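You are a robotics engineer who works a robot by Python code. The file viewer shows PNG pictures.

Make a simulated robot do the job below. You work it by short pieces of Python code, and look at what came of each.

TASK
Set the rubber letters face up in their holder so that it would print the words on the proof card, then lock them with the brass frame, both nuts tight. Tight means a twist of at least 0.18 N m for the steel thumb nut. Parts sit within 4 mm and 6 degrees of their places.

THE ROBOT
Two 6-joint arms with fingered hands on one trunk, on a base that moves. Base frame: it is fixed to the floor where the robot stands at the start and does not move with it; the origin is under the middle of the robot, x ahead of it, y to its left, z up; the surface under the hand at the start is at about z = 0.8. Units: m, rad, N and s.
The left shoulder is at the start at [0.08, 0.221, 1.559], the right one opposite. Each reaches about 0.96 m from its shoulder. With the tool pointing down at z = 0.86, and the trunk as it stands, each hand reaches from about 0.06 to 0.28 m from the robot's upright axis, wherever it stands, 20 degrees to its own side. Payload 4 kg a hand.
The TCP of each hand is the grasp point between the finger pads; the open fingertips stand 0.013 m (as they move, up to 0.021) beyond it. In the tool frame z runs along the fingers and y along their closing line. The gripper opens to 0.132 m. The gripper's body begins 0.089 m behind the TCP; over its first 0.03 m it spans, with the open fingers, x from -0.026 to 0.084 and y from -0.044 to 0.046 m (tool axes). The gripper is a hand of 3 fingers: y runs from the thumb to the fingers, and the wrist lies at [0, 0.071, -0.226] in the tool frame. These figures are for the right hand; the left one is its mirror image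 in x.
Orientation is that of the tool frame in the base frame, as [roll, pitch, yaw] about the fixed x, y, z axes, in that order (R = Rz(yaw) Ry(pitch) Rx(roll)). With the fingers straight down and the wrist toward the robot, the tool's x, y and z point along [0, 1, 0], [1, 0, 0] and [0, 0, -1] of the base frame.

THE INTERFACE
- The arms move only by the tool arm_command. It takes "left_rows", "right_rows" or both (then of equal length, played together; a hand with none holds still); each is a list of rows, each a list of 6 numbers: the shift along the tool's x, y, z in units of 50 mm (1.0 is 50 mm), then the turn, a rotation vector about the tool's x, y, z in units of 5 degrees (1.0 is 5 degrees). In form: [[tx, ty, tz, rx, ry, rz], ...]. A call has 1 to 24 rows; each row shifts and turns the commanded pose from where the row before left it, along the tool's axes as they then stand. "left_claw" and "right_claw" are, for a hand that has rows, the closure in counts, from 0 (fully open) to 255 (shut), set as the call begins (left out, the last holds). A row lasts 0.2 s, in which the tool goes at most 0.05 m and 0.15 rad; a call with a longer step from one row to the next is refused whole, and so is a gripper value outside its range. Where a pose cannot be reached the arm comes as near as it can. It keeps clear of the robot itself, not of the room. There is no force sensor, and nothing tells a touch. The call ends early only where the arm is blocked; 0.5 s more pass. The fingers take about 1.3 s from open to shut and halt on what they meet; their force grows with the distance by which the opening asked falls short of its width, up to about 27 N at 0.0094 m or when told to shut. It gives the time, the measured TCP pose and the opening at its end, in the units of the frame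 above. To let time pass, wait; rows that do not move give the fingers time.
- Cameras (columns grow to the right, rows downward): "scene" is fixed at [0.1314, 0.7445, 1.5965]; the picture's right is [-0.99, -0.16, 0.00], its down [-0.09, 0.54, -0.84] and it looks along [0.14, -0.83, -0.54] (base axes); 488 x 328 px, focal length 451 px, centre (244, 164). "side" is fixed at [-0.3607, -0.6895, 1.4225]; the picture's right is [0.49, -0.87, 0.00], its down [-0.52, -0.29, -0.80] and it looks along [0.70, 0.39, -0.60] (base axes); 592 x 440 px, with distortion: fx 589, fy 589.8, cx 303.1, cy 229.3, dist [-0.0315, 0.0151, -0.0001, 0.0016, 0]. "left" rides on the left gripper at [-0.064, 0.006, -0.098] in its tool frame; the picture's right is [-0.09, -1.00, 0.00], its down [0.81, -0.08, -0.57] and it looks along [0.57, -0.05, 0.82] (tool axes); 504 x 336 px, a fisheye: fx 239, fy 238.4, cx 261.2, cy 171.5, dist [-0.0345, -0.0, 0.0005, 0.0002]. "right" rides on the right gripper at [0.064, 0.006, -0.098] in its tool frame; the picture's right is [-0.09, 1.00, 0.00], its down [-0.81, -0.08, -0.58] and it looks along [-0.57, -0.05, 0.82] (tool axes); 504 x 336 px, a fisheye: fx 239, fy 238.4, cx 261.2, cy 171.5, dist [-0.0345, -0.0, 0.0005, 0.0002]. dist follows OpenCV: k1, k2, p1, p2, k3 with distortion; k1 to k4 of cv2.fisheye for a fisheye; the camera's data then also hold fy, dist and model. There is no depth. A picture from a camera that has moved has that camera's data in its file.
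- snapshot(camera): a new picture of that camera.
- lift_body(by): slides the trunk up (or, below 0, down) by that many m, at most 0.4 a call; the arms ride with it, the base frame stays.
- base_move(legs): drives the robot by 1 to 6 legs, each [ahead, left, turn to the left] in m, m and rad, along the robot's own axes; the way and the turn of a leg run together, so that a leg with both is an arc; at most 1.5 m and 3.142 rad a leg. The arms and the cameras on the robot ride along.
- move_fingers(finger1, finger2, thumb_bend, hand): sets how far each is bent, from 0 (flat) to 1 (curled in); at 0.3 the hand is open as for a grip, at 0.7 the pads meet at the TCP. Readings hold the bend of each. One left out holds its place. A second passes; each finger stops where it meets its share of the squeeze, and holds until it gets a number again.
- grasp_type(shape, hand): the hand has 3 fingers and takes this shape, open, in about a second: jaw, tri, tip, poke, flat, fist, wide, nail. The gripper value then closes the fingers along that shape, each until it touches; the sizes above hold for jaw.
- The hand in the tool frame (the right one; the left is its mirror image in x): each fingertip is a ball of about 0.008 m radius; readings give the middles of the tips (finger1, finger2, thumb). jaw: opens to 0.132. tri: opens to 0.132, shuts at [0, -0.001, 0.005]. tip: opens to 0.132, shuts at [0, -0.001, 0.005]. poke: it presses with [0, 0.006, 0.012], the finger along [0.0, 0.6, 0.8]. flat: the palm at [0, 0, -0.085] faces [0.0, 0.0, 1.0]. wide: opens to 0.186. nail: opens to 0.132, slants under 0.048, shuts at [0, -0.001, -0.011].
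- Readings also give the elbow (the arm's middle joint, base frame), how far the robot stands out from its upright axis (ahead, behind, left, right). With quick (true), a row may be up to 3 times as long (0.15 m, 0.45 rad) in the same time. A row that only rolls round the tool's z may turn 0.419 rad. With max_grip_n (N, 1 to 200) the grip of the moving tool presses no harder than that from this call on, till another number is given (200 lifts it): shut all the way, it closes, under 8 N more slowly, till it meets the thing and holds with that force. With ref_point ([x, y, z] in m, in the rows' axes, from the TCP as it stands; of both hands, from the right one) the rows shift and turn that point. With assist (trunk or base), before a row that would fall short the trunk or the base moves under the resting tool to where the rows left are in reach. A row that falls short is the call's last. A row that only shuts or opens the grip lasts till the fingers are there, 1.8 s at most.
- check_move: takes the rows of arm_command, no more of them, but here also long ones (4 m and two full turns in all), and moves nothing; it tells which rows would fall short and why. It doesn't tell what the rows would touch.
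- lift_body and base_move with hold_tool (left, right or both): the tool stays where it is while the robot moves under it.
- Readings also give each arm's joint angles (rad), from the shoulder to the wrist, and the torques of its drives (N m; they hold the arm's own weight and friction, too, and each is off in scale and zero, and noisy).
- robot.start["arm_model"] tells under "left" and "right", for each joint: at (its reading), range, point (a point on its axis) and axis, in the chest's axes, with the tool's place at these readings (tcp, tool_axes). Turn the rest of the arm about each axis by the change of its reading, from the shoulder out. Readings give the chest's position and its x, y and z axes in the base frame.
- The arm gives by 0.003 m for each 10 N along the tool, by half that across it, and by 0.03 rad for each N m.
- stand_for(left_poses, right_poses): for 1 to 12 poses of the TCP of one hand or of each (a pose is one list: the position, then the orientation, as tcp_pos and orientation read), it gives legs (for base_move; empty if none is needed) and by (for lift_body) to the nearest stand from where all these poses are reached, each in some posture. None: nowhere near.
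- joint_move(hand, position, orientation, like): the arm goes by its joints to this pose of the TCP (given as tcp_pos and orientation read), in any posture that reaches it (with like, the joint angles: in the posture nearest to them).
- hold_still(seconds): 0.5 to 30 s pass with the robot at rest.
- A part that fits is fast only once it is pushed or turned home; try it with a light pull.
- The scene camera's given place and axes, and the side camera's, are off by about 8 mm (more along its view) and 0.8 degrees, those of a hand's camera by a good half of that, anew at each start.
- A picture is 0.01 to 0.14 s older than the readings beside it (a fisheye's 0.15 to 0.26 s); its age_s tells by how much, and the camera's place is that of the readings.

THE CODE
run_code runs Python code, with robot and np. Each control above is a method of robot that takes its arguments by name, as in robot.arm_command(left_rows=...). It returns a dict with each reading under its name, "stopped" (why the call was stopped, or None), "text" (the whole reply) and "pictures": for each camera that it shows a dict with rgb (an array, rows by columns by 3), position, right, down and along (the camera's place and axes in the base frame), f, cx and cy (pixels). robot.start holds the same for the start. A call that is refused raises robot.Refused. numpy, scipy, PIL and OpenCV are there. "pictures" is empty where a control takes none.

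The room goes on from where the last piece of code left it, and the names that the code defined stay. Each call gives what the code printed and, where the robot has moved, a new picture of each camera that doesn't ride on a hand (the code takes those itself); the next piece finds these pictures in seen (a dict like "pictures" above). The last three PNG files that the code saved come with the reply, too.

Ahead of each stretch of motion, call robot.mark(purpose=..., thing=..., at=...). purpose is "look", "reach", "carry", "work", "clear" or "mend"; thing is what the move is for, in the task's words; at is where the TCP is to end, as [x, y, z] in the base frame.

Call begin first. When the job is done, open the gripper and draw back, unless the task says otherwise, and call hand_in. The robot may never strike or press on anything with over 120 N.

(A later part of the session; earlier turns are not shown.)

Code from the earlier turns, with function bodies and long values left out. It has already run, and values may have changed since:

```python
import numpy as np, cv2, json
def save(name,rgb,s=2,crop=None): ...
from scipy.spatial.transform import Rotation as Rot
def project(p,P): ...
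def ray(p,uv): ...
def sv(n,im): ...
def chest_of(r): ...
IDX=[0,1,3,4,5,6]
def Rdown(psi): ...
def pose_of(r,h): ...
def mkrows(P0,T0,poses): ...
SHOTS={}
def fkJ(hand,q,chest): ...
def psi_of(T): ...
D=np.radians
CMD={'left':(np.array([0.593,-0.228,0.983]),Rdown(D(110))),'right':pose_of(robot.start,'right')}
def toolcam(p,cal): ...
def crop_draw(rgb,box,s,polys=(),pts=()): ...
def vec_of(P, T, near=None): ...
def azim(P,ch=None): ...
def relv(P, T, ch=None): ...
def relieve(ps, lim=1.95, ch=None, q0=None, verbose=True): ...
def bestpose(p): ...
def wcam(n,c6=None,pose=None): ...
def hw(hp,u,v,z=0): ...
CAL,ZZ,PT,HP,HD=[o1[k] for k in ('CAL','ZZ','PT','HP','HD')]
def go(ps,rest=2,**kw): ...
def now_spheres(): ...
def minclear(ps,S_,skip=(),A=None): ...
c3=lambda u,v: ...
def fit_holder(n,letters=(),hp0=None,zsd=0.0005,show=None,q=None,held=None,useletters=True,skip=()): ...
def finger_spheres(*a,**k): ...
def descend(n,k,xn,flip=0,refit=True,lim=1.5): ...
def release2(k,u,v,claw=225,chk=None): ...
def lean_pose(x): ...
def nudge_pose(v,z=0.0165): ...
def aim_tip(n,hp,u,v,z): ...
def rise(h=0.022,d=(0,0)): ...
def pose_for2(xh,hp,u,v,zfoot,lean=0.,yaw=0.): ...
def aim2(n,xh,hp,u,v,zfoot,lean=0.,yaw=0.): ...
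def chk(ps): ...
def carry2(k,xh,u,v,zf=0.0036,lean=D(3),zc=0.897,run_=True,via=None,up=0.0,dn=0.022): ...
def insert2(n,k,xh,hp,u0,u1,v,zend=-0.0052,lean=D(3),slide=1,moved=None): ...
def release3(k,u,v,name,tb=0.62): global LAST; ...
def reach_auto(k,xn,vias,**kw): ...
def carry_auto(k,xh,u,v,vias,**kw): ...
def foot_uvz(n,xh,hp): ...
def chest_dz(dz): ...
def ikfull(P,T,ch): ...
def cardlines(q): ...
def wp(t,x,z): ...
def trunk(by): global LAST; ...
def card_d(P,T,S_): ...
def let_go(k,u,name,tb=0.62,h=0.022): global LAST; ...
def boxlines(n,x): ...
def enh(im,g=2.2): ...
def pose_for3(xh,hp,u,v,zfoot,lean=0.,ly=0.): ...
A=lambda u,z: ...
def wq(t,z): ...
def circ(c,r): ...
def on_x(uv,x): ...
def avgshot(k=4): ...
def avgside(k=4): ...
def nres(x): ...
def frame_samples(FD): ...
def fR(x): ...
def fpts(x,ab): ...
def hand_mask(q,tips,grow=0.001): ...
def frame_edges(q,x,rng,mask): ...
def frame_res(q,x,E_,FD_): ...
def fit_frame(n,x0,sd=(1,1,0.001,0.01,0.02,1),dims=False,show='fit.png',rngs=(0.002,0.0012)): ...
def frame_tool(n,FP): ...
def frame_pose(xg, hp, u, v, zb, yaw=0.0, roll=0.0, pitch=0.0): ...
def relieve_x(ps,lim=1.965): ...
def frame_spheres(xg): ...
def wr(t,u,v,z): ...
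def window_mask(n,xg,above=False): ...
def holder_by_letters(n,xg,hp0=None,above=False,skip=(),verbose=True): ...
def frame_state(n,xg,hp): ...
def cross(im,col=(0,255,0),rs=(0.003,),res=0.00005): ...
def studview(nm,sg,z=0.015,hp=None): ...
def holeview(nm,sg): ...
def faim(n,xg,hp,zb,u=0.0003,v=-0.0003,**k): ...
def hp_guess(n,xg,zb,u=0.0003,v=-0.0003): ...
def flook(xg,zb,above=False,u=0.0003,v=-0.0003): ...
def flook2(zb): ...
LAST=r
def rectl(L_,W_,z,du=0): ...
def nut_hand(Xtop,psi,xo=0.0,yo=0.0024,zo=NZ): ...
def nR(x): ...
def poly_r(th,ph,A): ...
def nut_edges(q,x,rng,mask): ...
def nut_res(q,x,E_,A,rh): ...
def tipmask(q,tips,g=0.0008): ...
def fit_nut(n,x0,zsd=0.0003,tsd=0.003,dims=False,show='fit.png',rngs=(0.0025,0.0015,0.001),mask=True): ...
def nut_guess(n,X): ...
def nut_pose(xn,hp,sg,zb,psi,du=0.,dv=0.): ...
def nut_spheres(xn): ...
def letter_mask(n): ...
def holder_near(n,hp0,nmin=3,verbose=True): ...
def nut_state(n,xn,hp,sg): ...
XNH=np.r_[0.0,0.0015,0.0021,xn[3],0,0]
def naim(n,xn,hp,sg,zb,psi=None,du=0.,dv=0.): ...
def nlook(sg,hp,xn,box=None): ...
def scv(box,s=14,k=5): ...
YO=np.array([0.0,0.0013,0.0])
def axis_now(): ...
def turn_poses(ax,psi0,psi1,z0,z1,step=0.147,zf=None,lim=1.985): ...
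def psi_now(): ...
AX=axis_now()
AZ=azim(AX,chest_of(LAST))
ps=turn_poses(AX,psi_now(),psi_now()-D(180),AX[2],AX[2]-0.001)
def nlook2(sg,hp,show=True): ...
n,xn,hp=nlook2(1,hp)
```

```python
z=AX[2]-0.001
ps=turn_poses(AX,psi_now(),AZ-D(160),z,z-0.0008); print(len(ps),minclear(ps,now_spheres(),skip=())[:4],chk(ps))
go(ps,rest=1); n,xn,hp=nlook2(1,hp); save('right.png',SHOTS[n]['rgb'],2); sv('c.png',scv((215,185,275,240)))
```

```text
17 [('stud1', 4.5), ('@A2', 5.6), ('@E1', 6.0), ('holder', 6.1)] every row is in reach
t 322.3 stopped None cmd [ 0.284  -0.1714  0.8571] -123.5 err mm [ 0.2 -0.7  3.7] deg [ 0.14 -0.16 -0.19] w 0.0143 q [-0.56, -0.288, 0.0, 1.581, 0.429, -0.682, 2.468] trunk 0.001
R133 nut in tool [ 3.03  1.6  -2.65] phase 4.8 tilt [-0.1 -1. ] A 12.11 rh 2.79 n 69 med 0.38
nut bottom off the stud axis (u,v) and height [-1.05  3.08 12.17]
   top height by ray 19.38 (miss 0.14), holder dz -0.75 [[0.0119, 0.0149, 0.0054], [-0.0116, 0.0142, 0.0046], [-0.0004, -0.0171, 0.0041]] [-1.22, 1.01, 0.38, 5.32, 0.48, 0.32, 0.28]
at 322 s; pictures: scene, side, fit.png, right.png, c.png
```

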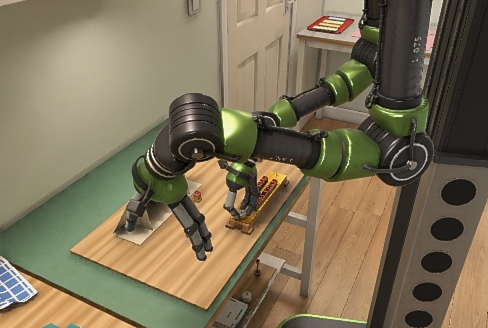

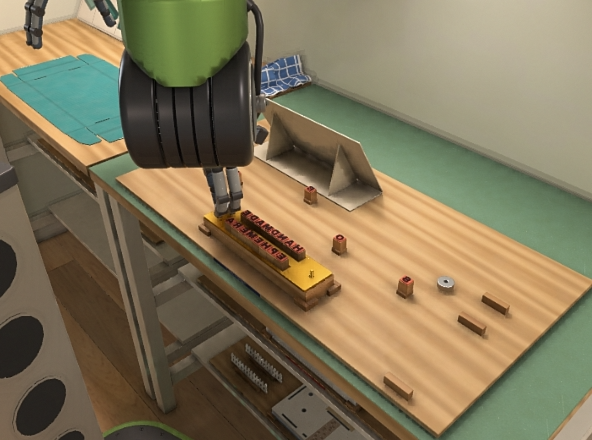

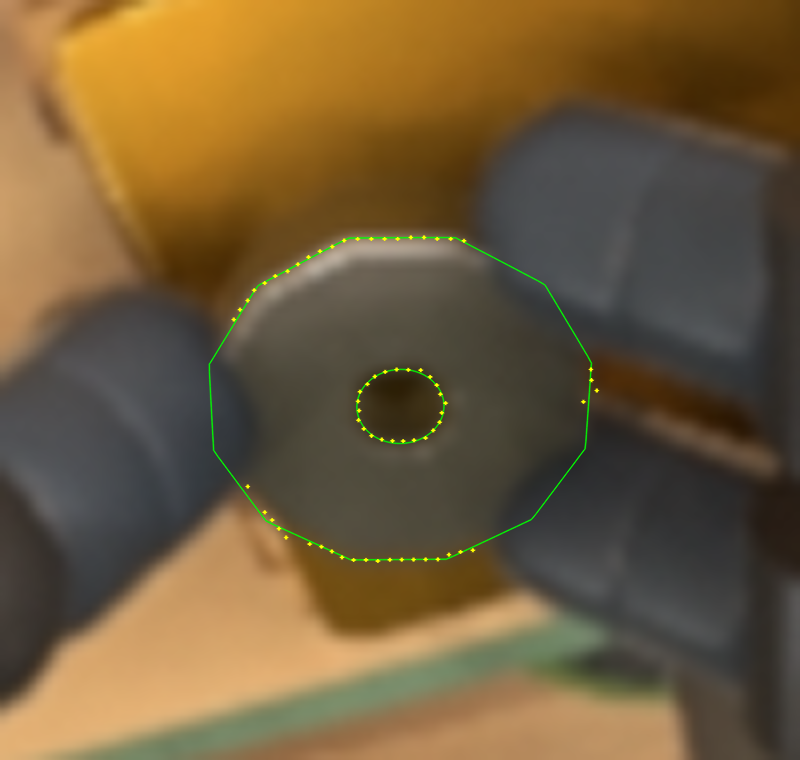

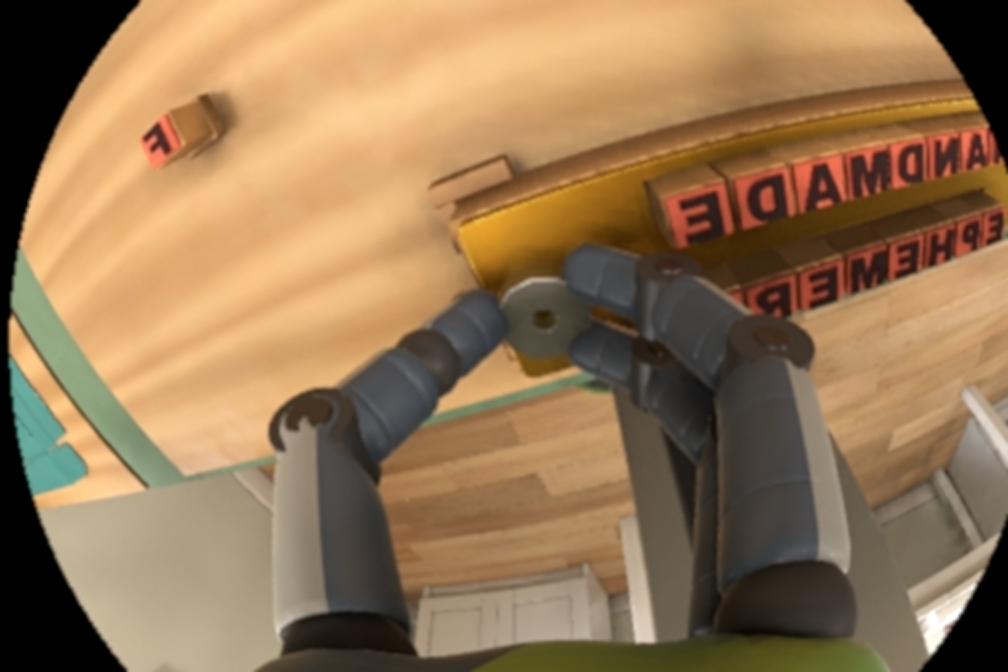

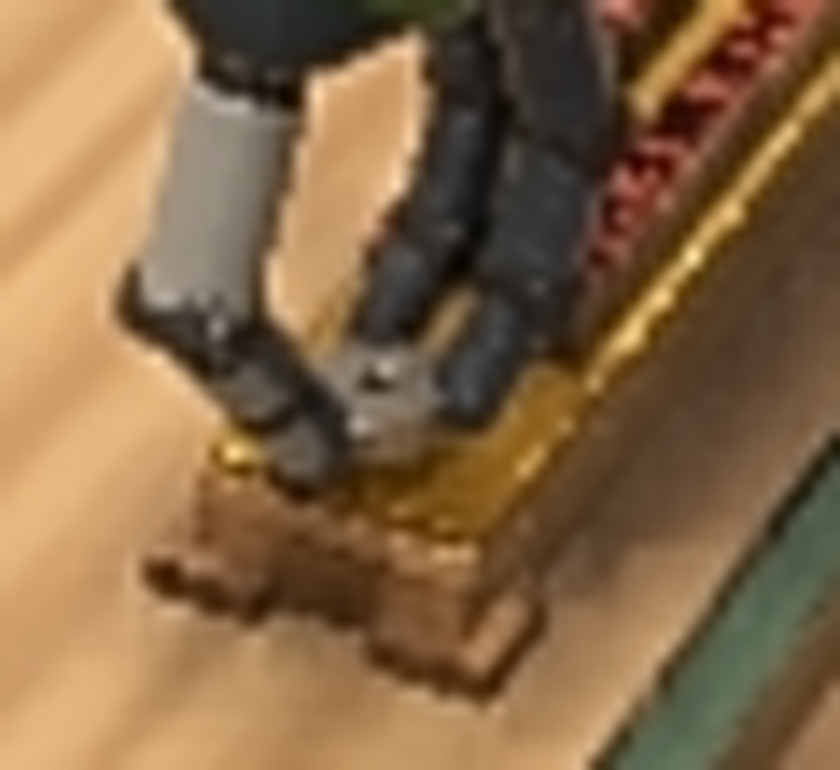

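```python
def Lean(t): return Rot.from_rotvec(-t*np.array([-np.sin(AZ),np.cos(AZ),0])).as_matrix()
def rpose(z,psi,lean): T=Lean(lean)@Rdown(psi); return np.r_[AX[:2],z]-T@YO,T
def run_ref(ps,claw=None,**kw):
    # rows given for the nut's axis point, so that rolls stay pure rolls
    global LAST
    P0,T0=CMD['right']; rows=mkrows(P0+T0@YO,T0,[(P+T@YO,T) for P,T in ps]); rows=[[0. if abs(v)<1e-7 else v for v in r_] for r_ in rows]; assert len(rows)<=24
    t=robot.check_move(right_rows=mkrows(P0,T0,ps))['text']
    if not t.startswith('every row is in reach'): print('NOT RUN:',t); raise RuntimeError('reach')
    if claw is not None: kw['right_claw']=claw
    r=robot.arm_command(right_rows=rows,ref_point=YO.tolist(),**kw); LAST=r; CMD['right']=ps[-1]; P,T=pose_of(r,'right')
    print('t',r['time_s'],'stopped',r['stopped'],'cmd',np.round(ps[-1][0],4),round(np.degrees(psi_of(ps[-1][1])),1),'err mm',np.round((P-ps[-1][0])*1000,1),'deg',np.round(np.degrees(Rot.from_matrix(T@ps[-1][1].T).as_rotvec()),2),'w',r['right_grip_width'],'tq',r['right_joint torques'])
    if r['stopped']: print(r['text'])
    return r
def back_poses(zg,psi1,zup,lean_up=D(2.2),lean=D(0.7),step=0.3):
    psi0=psi_now(); m=int(np.ceil(abs(psi1-psi0)/step))
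    return [CMD['right'],rpose(zup,psi0,lean_up)]+[rpose(zup,psi0+(psi1-psi0)*(i+1)/m,lean_up) for i in range(m)]+[rpose(zg,psi1,lean)]*3
ZG=axis_now()[2]-0.0006; ZUP=0.8635
ps=back_poses(ZG,AZ+D(160),ZUP); print(len(ps),minclear(ps,finger_spheres(0.0235,0.0243)))
run_ref(ps,claw=196); print(LAST['right_fingertips'])
def ray_height(n,sg,hp,x0=None):
    x=fit_nut(n,np.r_[XNH[:3],0,0,0] if x0 is None else x0,zsd=0.001,tsd=0.005); hp=holder_near(n,hp,verbose=False)
    q=wcam(n); d=ray(q,project(toolcam(SHOTS[n],CAL['right']),x[:3]))[0]; A_=hw(hp,sg*0.11,0,0); t=((A_-q['position'])[:2]@d[:2])/(d[:2]@d[:2]); X=q['position']+t*d
    P,T=bestpose(SHOTS[n]); Xt=T.T@(X-P); ph=(np.degrees(psi_of(T)-x[3]))%30
    print('   top height %.2f (miss %.2f) in tool'%((X[2]-hp[2])*1000,np.linalg.norm((X-A_)[:2])*1000),np.round(Xt*1000,2),'world phase %.1f'%ph); return x,hp,X[2]-hp[2],Xt
n=avgshot(3); xn,hp,ht,Xt=ray_height(n,1,hp); save('right.png',SHOTS[n]['rgb'],2)
_=ray_height('R131',1,hp)
```

```text
24 [('@A2', 1.6), ('@E1', 2.8), ('holder', 5.8), ('stud1', 11.5)]
t 328.1 stopped None cmd [ 0.2846 -0.1721  0.8565] -163.5 err mm [1.3 0.4 3.6] deg [-0.28 -0.09 -0.18] w 0.0304 tq [-0.63, 2.69, 0.08, 5.69, -0.02, 0.26, 0.1]
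[[0.0115, 0.0244, 0.0059], [-0.0123, 0.023, 0.005], [-0.0004, -0.0254, 0.0038]]
R134 nut in tool [0.57 1.48 2.44] phase 23.9 tilt [ 0.1 -2. ] A 12.09 rh 3.34 n 119 med 0.55
   top height 18.20 (miss 0.10) in tool [0.37 1.47 2.77] world phase 22.5
R131 nut in tool [1.31 1.16 0.36] phase 5.4 tilt [ 0.2 -0.1] A 12.10 rh 3.18 n 76 med 0.52
   top height 19.72 (miss 0.15) in tool [-0.25  1.11  2.82] world phase 10.3
at 328 s; pictures: scene, side, right.png, fit.png
```

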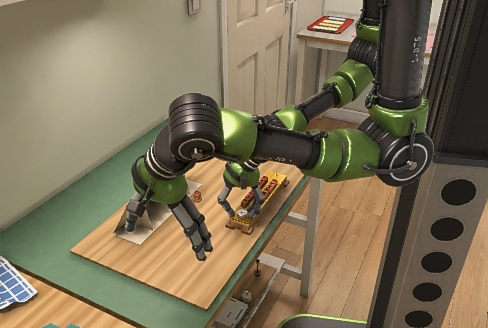

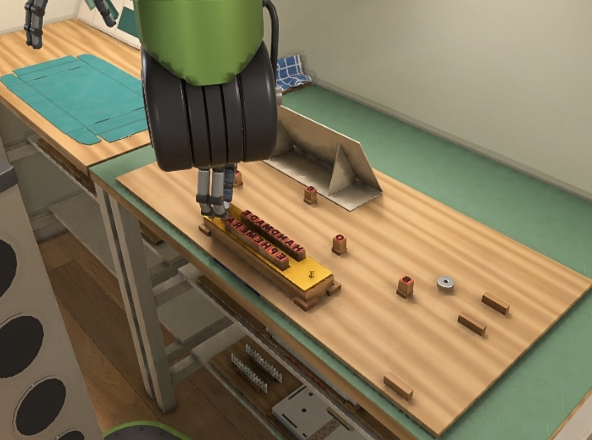

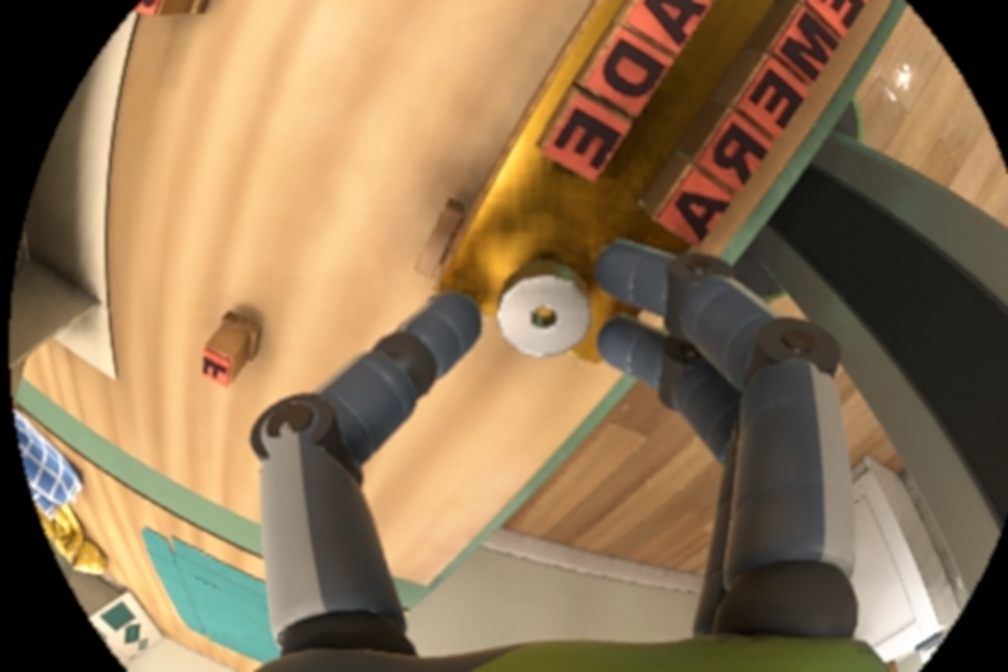

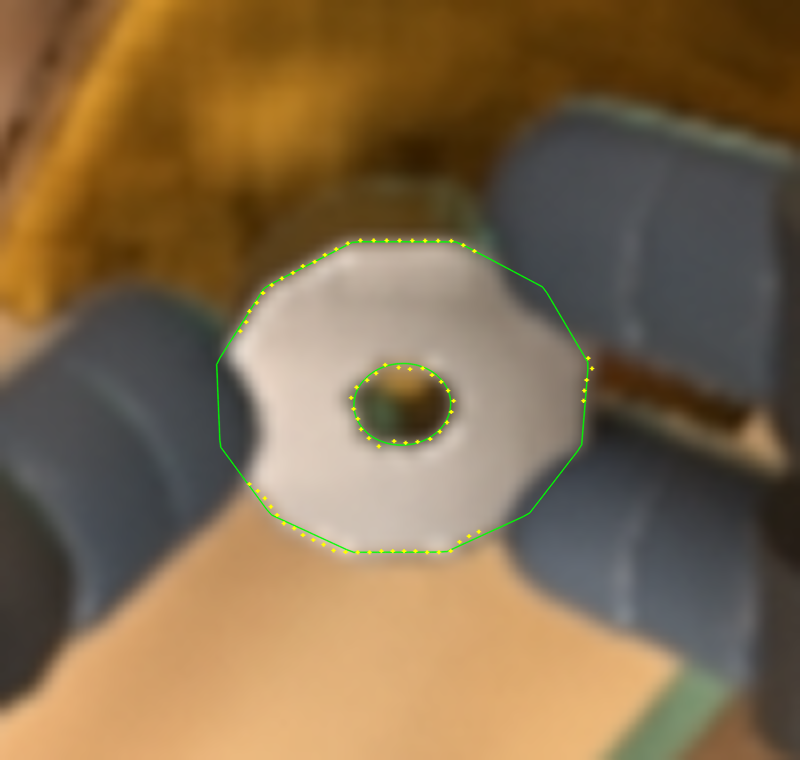

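```python
def stroke(z,psi1,force=10,lean=D(0.7),step=0.27,hold=3):
    psi0=psi_now(); m=int(np.ceil(abs(psi1-psi0)/step))
    ps=[rpose(z,psi0,lean)]*hold+[rpose(z,psi0+(psi1-psi0)*(i+1)/m,lean) for i in range(m)]
    ps+=[ps[-1]]*min(1,24-len(ps)); print('  ',len(ps),'rows, clear',minclear(ps,finger_spheres(0.0150,0.0175))[:3])
    return run_ref(ps,claw=255,max_grip_n=force)
ZG=axis_now()[2]-0.0018
stroke(ZG,AZ-D(162)); robot.hold_still(seconds=0.5) if False else None
print(LAST['right_fingertips'])
n=avgshot(3); xn,hp,ht,Xt=ray_height(n,1,hp); save('right.png',SHOTS[n]['rgb'],2)
_=ray_height('R133',1,hp); xn=fit_nut(n,np.r_[XNH[:3],0,0,0],zsd=0.001,tsd=0.005)
```

```text
24 rows, clear [('@A2', 0.7), ('@E1', 1.6), ('holder', 3.5)]
t 333.7 stopped None cmd [ 0.2841 -0.1714  0.8547] -125.5 err mm [0.3 0.4 1.8] deg [0.1  0.05 0.04] w 0.015 tq [-0.79, 1.94, 0.33, 5.74, 0.56, 0.1, 0.24]
[[0.0113, 0.015, 0.0053], [-0.0115, 0.015, 0.0047], [0.0007, -0.0163, 0.0038]]
R135 nut in tool [ 3.71  2.04 -5.63] phase 21.7 tilt [-0.1 -0.1] A 12.10 rh 2.82 n 70 med 0.58
   top height 18.35 (miss 0.34) in tool [-0.16  1.95  0.31] world phase 2.8
R133 nut in tool [ 3.52  1.64 -3.43] phase 4.9 tilt [-0.  -0.2] A 12.11 rh 2.78 n 69 med 0.33
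   top height 19.46 (miss 0.28) in tool [-0.1   1.54  2.24] world phase 21.4
R135 nut in tool [ 3.71  2.04 -5.63] phase 21.7 tilt [-0.1 -0.1] A 12.10 rh 2.82 n 70 med 0.58
at 334 s; pictures: scene, side, right.png, fit.png
```

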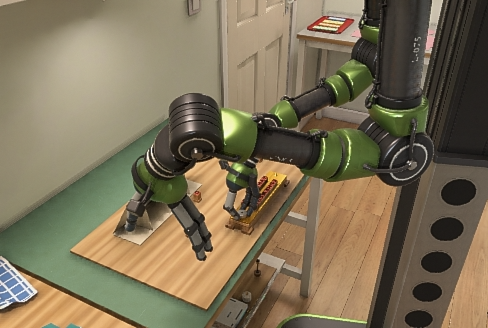

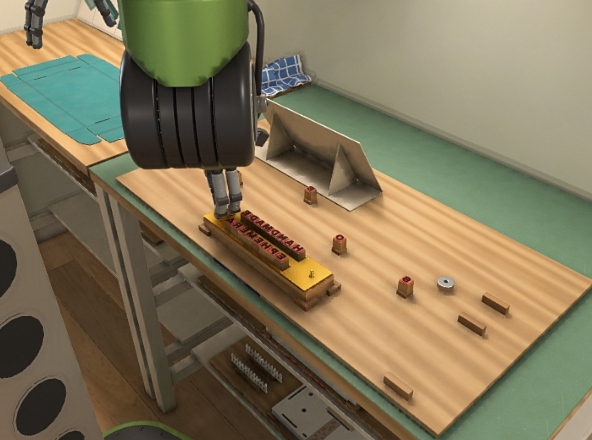

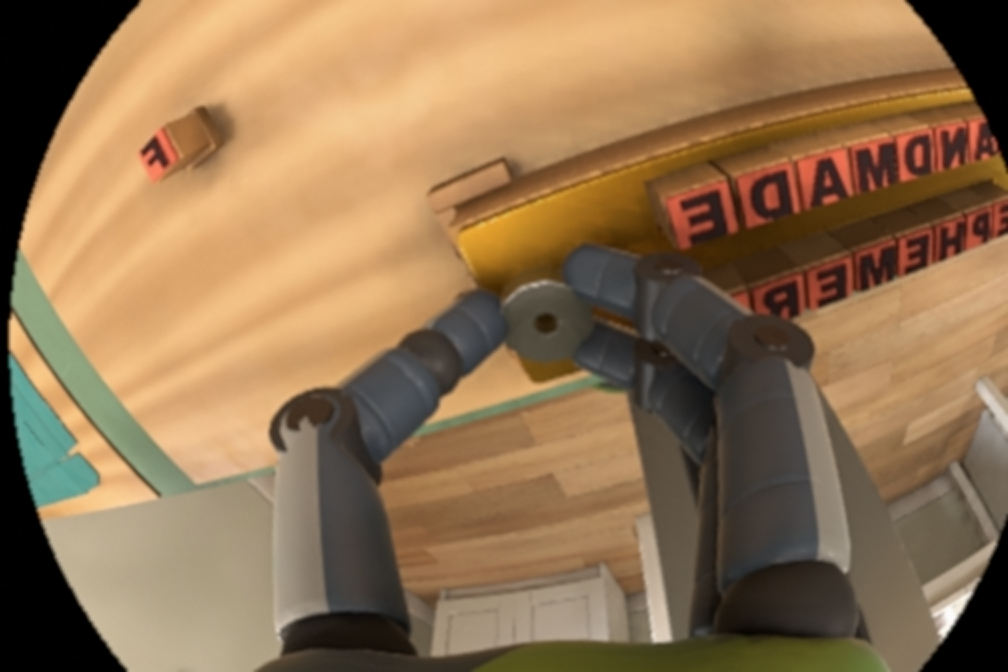

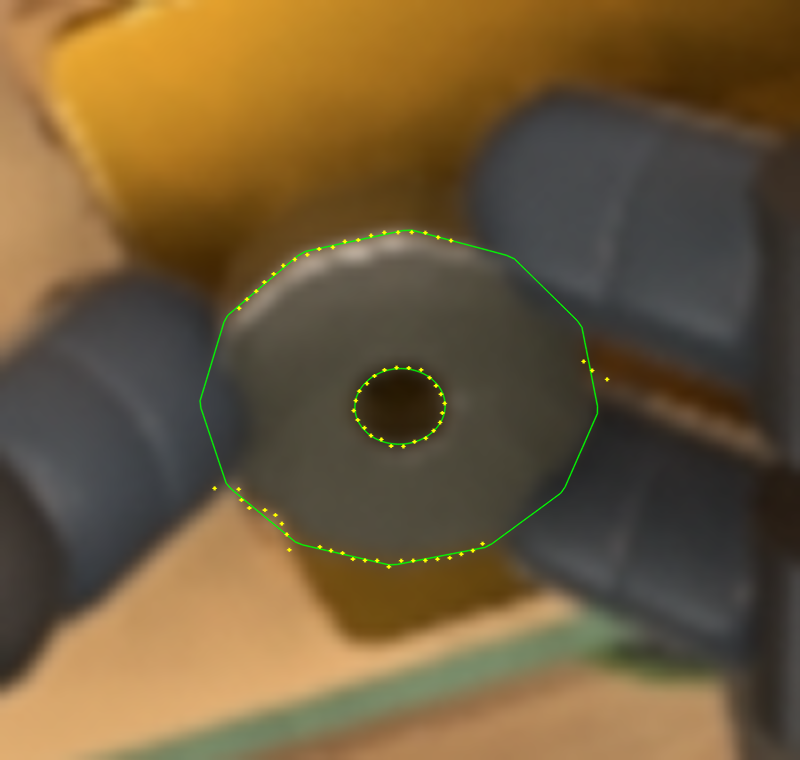

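```python
ZG=0.8552
def cycle(sg,zg,force=10,rel0=160,rel1=-162,do_stroke=True):
    global n,xn,hp,ht,Xt
    ps=back_poses(zg,AZ+D(rel0),ZUP,step=0.302); run_ref(ps,claw=196)
    n=avgshot(3); xn,hp,ht,Xt=ray_height(n,sg,hp)
    if do_stroke:
        stroke(zg,AZ+D(rel1),force=force); print('  ',LAST['right_fingertips'])
        n=avgshot(3); xn,hp,ht,Xt=ray_height(n,sg,hp)
    save('right.png',SHOTS[n]['rgb'],2)
cycle(1,ZG)
```

```text
t 339.5 stopped None cmd [ 0.2846 -0.1721  0.8552] -163.5 err mm [ 0.6 -1.4  3.5] deg [-0.04  0.1  -0.01] w 0.0306 tq [0.08, 2.68, 0.61, 5.58, 0.07, 0.29, 0.07]
R136 nut in tool [-0.47  1.07  2.35] phase 12.9 tilt [ 0.3 -2.7] A 12.09 rh 3.36 n 119 med 0.65
   top height 17.48 (miss 0.09) in tool [-0.7   1.06  2.71] world phase 3.6
   24 rows, clear [('@A2', 1.1), ('@E1', 2.0), ('holder', 4.0)]
t 345.4 stopped None cmd [ 0.2841 -0.1714  0.8552] -125.5 err mm [ 0.2 -0.7  2.3] deg [-0.06  0.31  0.04] w 0.0162 tq [-1.58, 2.01, 0.33, 6.53, 0.69, 0.49, 0.24]
   [[0.0117, 0.0143, 0.0049], [-0.012, 0.0159, 0.005], [-0.0002, -0.0159, 0.0038]]
R137 nut in tool [ 2.79  2.72 -3.45] phase 5.0 tilt [-0.2 -0.4] A 12.11 rh 2.85 n 67 med 0.36
   top height 17.64 (miss 0.24) in tool [-0.42  2.68  1.52] world phase 19.6
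at 345 s; pictures: scene, side, fit.png, right.png
```

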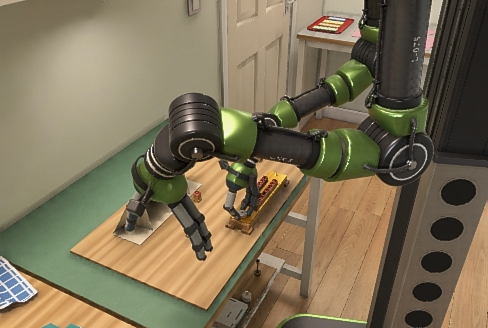

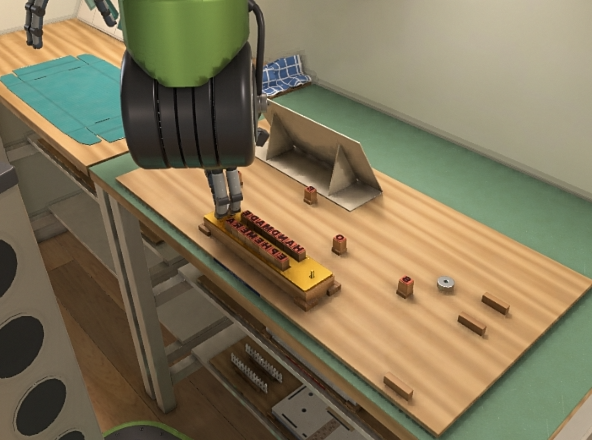

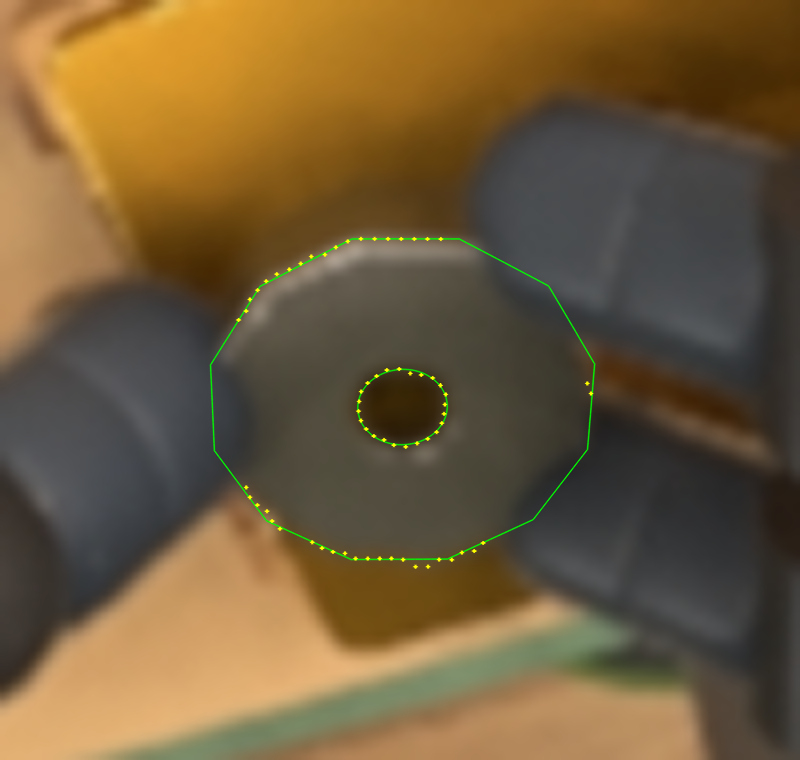

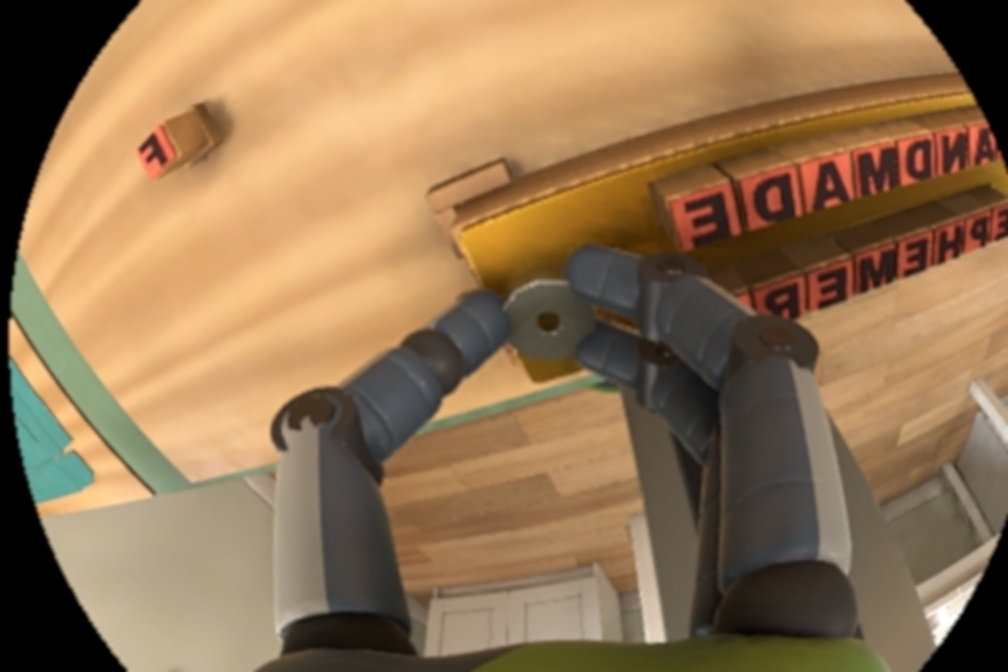

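```python
cycle(1,ZG,rel0=157,do_stroke=False)
sv('b.png',crop_draw(avgside(4),(195,185,255,240),14,[],[])); sv('c.png',scv((215,185,275,240)))
```

```text
t 351.2 stopped None cmd [ 0.2846 -0.1721  0.8552] -166.5 err mm [ 1.1 -0.6  1.8] deg [ 0.1   0.12 -0.22] w 0.0301 tq [-1.18, 2.67, 0.03, 5.38, -0.2, 0.27, 0.11]
R138 nut in tool [1.1  2.56 3.07] phase 25.0 tilt [ 0.1 -1.8] A 12.09 rh 3.32 n 120 med 0.51
   top height 16.44 (miss 0.14) in tool [0.82 2.56 3.51] world phase 18.4
at 351 s; pictures: scene, side, right.png, b.png, c.png
```

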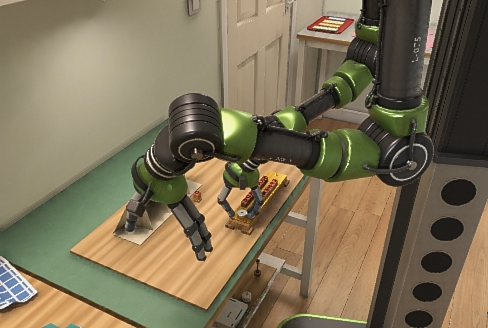

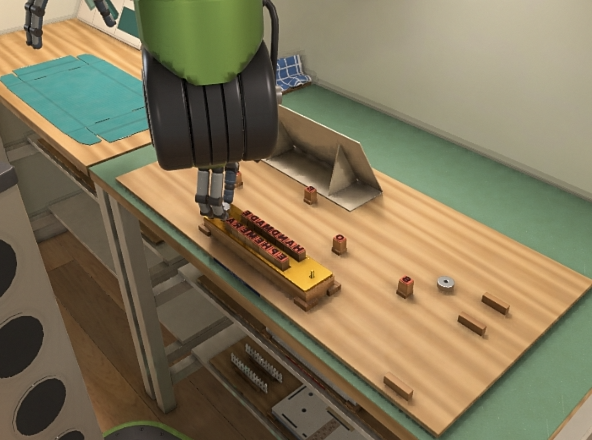

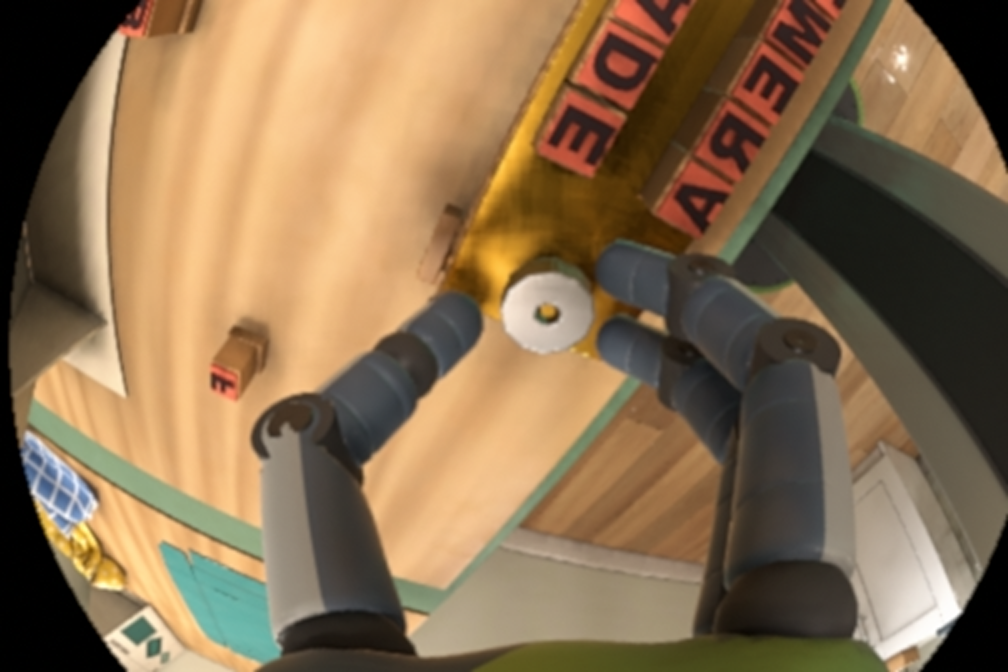

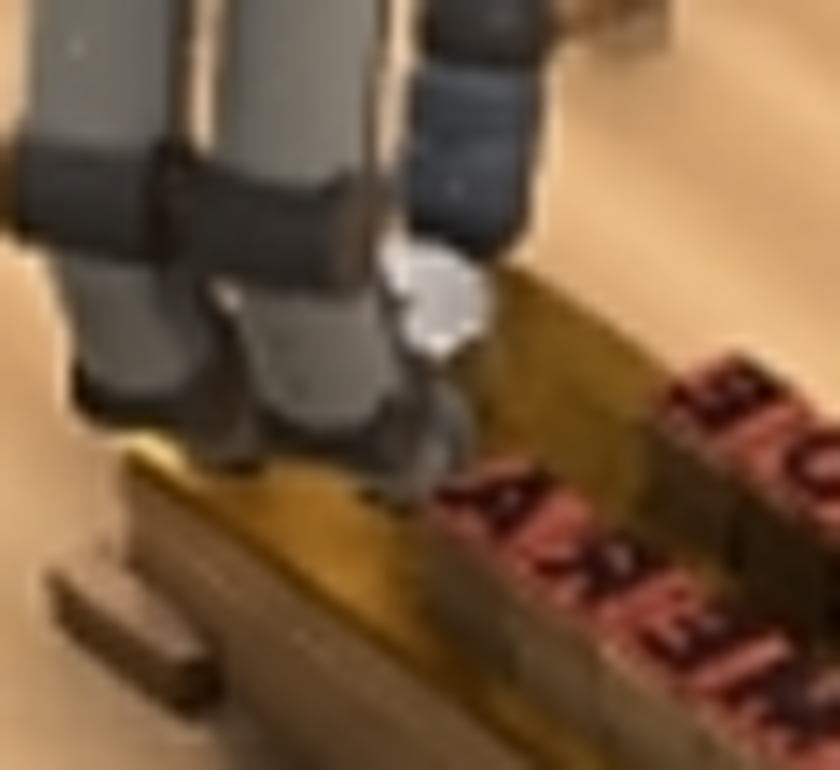

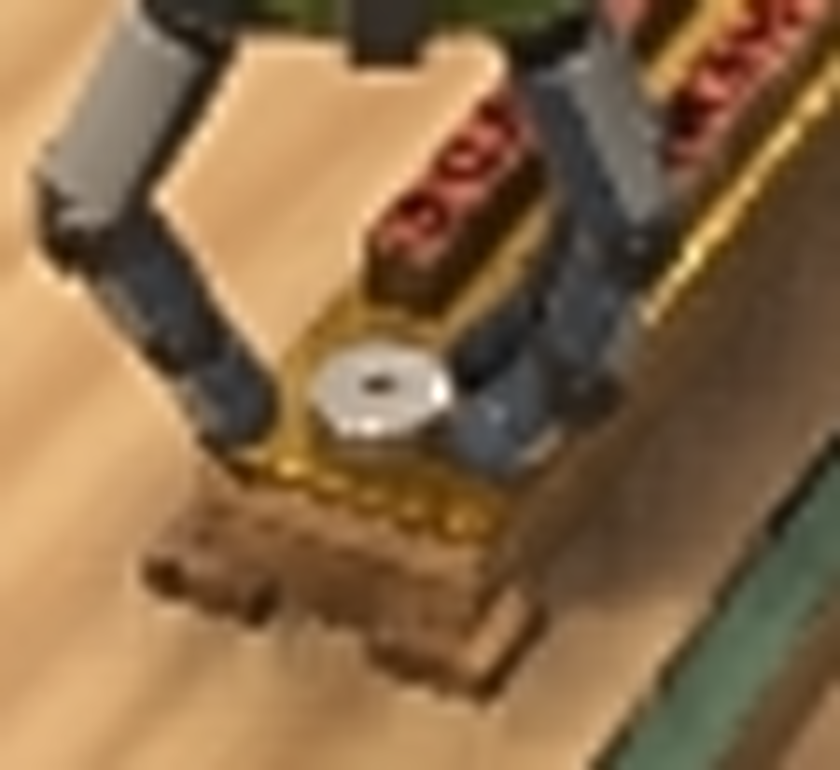

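```python
ZG=0.8545
stroke(ZG,AZ-D(162)); print(LAST['right_fingertips'])
n=avgshot(3); xn,hp,ht,Xt=ray_height(n,1,hp); save('right.png',SHOTS[n]['rgb'],2)
```

```text
24 rows, clear [('@A2', 0.6), ('@E1', 1.4), ('holder', 3.3)]
t 357.5 stopped None cmd [ 0.2841 -0.1714  0.8545] -125.5 err mm [0.1 0.1 2.3] deg [ 0.12  0.18 -0.13] w 0.0167 tq [-0.77, 2.2, 0.18, 6.68, 0.26, 0.59, 0.01]
[[0.0123, 0.016, 0.0054], [-0.0121, 0.0149, 0.0051], [0.0001, -0.0159, 0.0044]]
R139 nut in tool [ 4.02  2.53 -3.91] phase 23.7 tilt [ 0.  -0.2] A 12.11 rh 2.86 n 70 med 0.48
   top height 16.58 (miss 0.43) in tool [0.21 2.48 2.09] world phase 0.7
at 357 s; pictures: scene, side, fit.png, right.png
```

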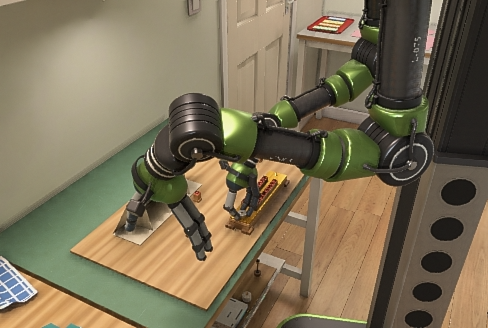

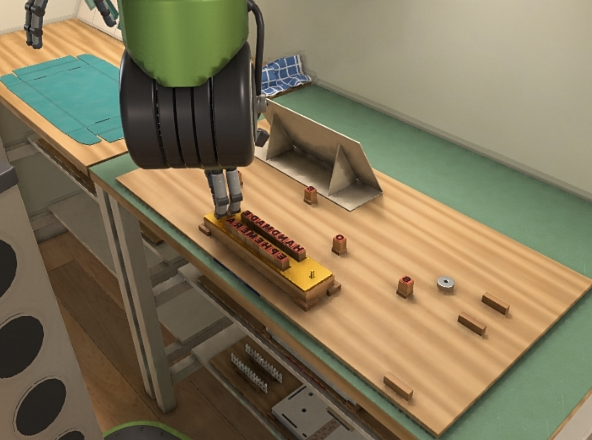

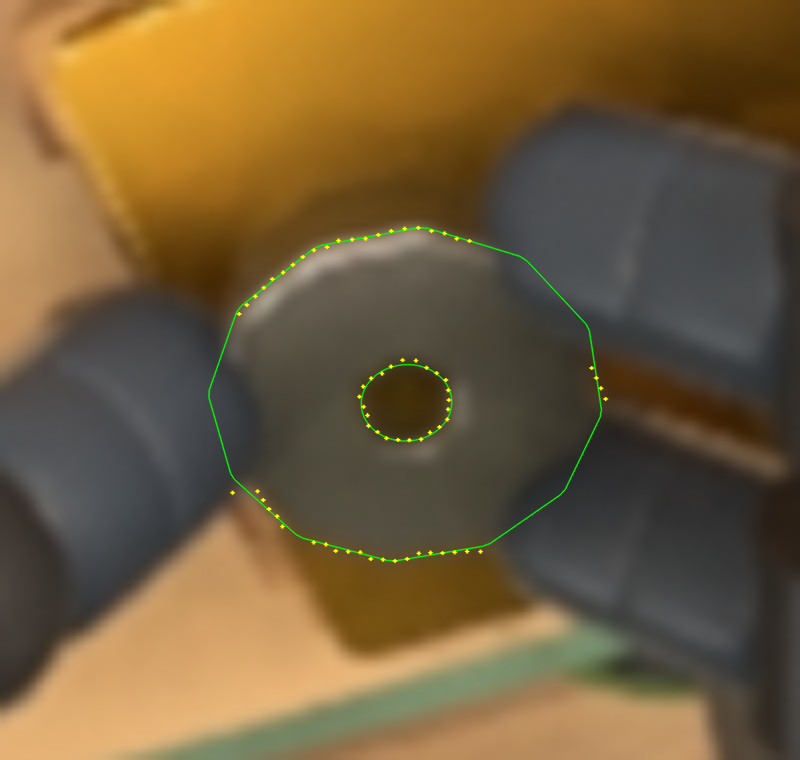

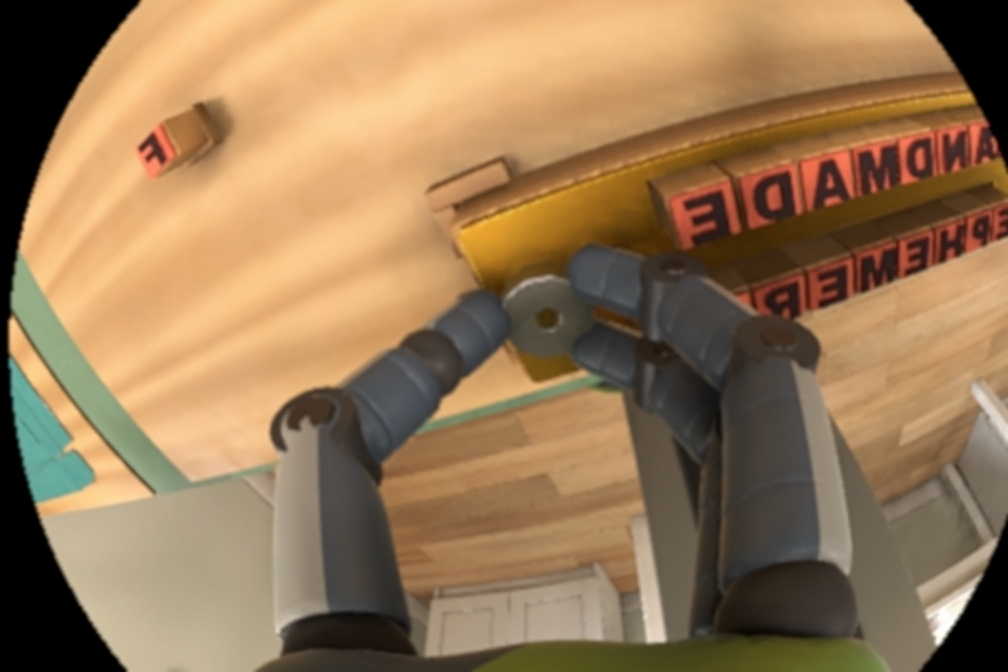

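```python
ZG=0.8542
cycle(1,ZG,rel0=157)
```

```text
t 363.3 stopped None cmd [ 0.2846 -0.1721  0.8542] -166.5 err mm [0.9 2.  3.7] deg [-0.16 -0.    0.07] w 0.0313 tq [-0.98, 2.99, 0.29, 5.34, -0.1, 0.29, 0.19]
R140 nut in tool [1.83 2.15 3.05] phase 12.5 tilt [-0.  -0.7] A 12.09 rh 3.34 n 118 med 0.52
   top height 15.53 (miss 0.13) in tool [1.24 2.14 4.01] world phase 1.0
   24 rows, clear [('@A2', 0.3), ('@E1', 1.1), ('holder', 3.0)]
t 369.2 stopped None cmd [ 0.2841 -0.1714  0.8542] -125.5 err mm [ 5.4 -0.9  4.2] deg [ 0.3  -0.16  0.04] w 0.0163 tq [-3.23, -0.39, 0.2, 4.79, 1.79, -0.49, 1.05]
   [[0.0114, 0.0107, 0.0032], [-0.0128, 0.0209, 0.0062], [-0.0006, -0.0143, 0.0027]]
R141 nut in tool [-1.57  1.3   1.71] phase 20.7 tilt [-0.1 -0. ] A 12.10 rh 3.65 n 21 med 0.87
   top height 12.53 (miss 4.29) in tool [-6.45  1.15  9.17] world phase 3.8
at 369 s; pictures: scene, side, fit.png, right.png
```

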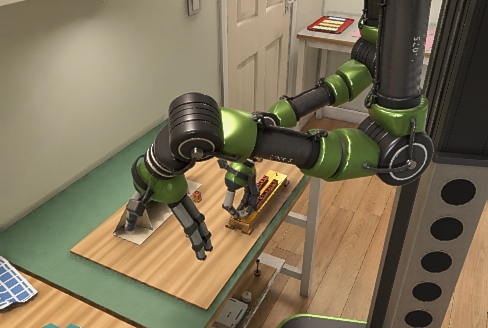

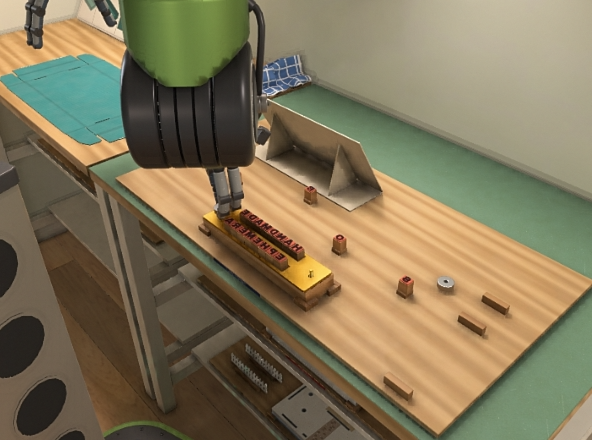

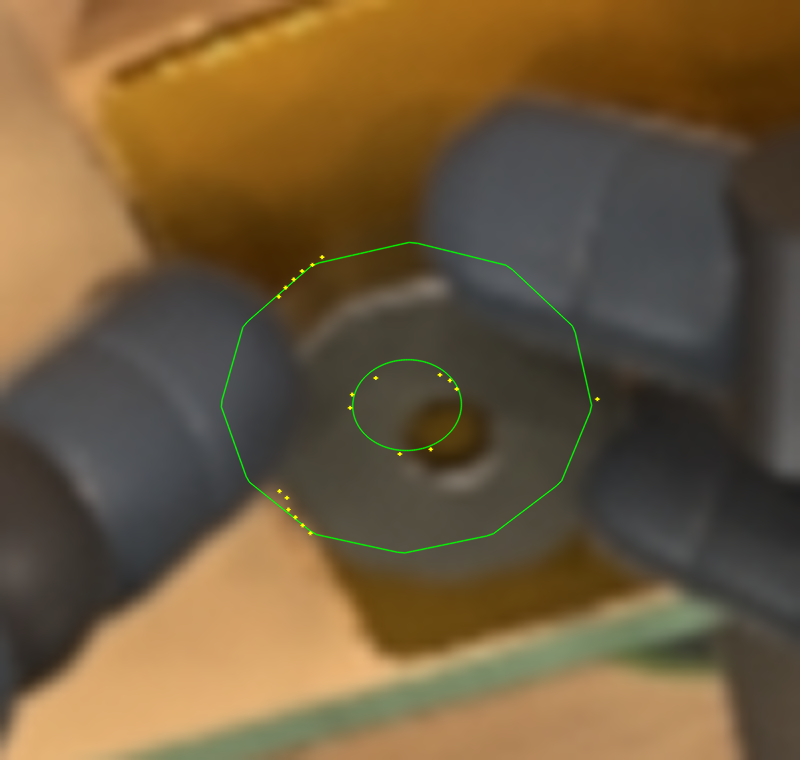

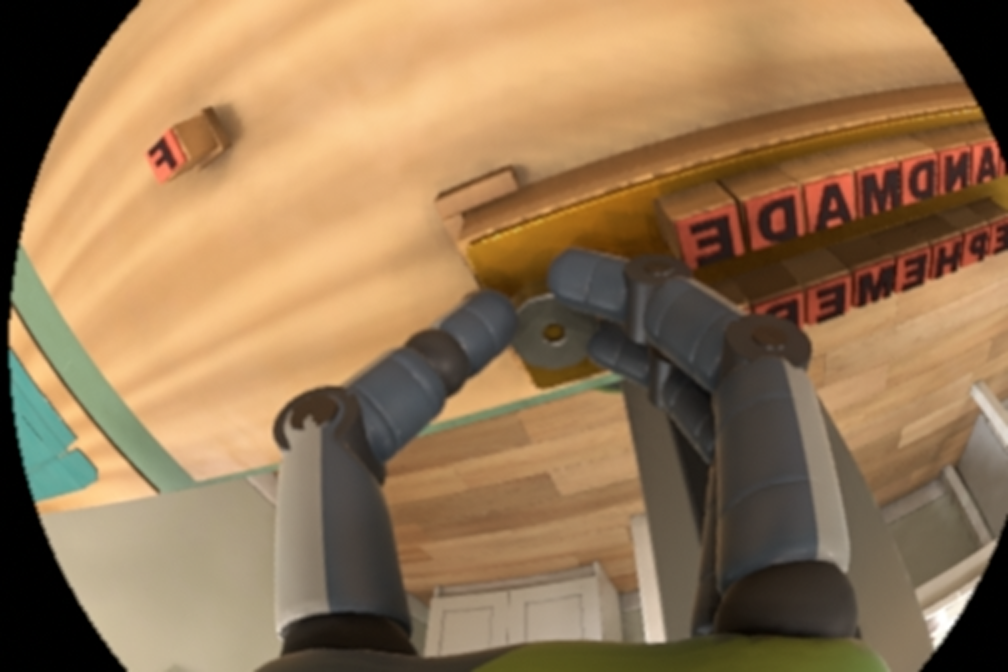

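```python
print(IDX)
def wrench(tq,tq0,X):
    q_=np.array(LAST['right_joint angles']); p,t,J=fkJ('right',q_,chest_of(LAST)); d=(np.array(tq)-np.array(tq0))[IDX]
    w=np.linalg.solve(J.T,d); F=w[:3]; M=w[3:]+np.cross(p-X,F)
    A=np.linalg.inv(J.T); g=A[5]+np.cross(p-X,A[:3].T)[:,2]; sd=np.array([0.4,0.5,0.45,0.17,0.17,0.09]); print('force on the nut',np.round(F,1),'moment',np.round(M,2),'sd of Mz %.2f'%np.sqrt(((g*sd)**2).sum()),np.round(g,2)); return F,M
tq_free=np.mean([[-0.77,2.2,0.18,6.68,0.26,0.59,0.01],[-1.58,2.01,0.33,6.53,0.69,0.49,0.24],[-0.79,1.94,.33,5.74,.56,.1,.24]],0)
P,T=bestpose(SHOTS[n]); xn2=fit_nut(n,np.r_[-0.004,0.0038,0.003,0,0,0],zsd=0.0003,tsd=0.005)
F,M=wrench(LAST['right_joint torques'],tq_free,P+T@xn2[:3])
hp2=holder_near(n,hp)
sv('b.png',crop_draw(avgside(4),(190,170,350,315),7,[rectl(HD['L'],HD['W'],0)],[]))
```

```text
[0, 1, 3, 4, 5, 6]
R141 nut in tool [-3.46  3.87  0.54] phase 18.0 tilt [-0.  -0.6] A 12.14 rh 2.90 n 69 med 0.47
force on the nut [-6.6  5.4 -1.4] moment [-0.35 -0.21 -0.43] sd of Mz 0.29 [ 0.27  0.06 -0.05  1.09 -0.51 -1.82]
{'E1': ([0.3, -0.1], 9), 'D1': ([-0.0, -0.3], 9), 'A1': ([-0.4, 0.0], 10), 'M1': ([-0.9, -0.1], 11), 'E3': ([0.6, 0.3], 9), 'D2': ([-1.4, -0.3], 14), 'M2': ([0.2, 0.2], 9), 'E2': ([0.2, 0.6], 10)} holder d [-1.12 -5.78 -2.72] -1.01
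at 369 s; pictures: fit.png, b.png
```

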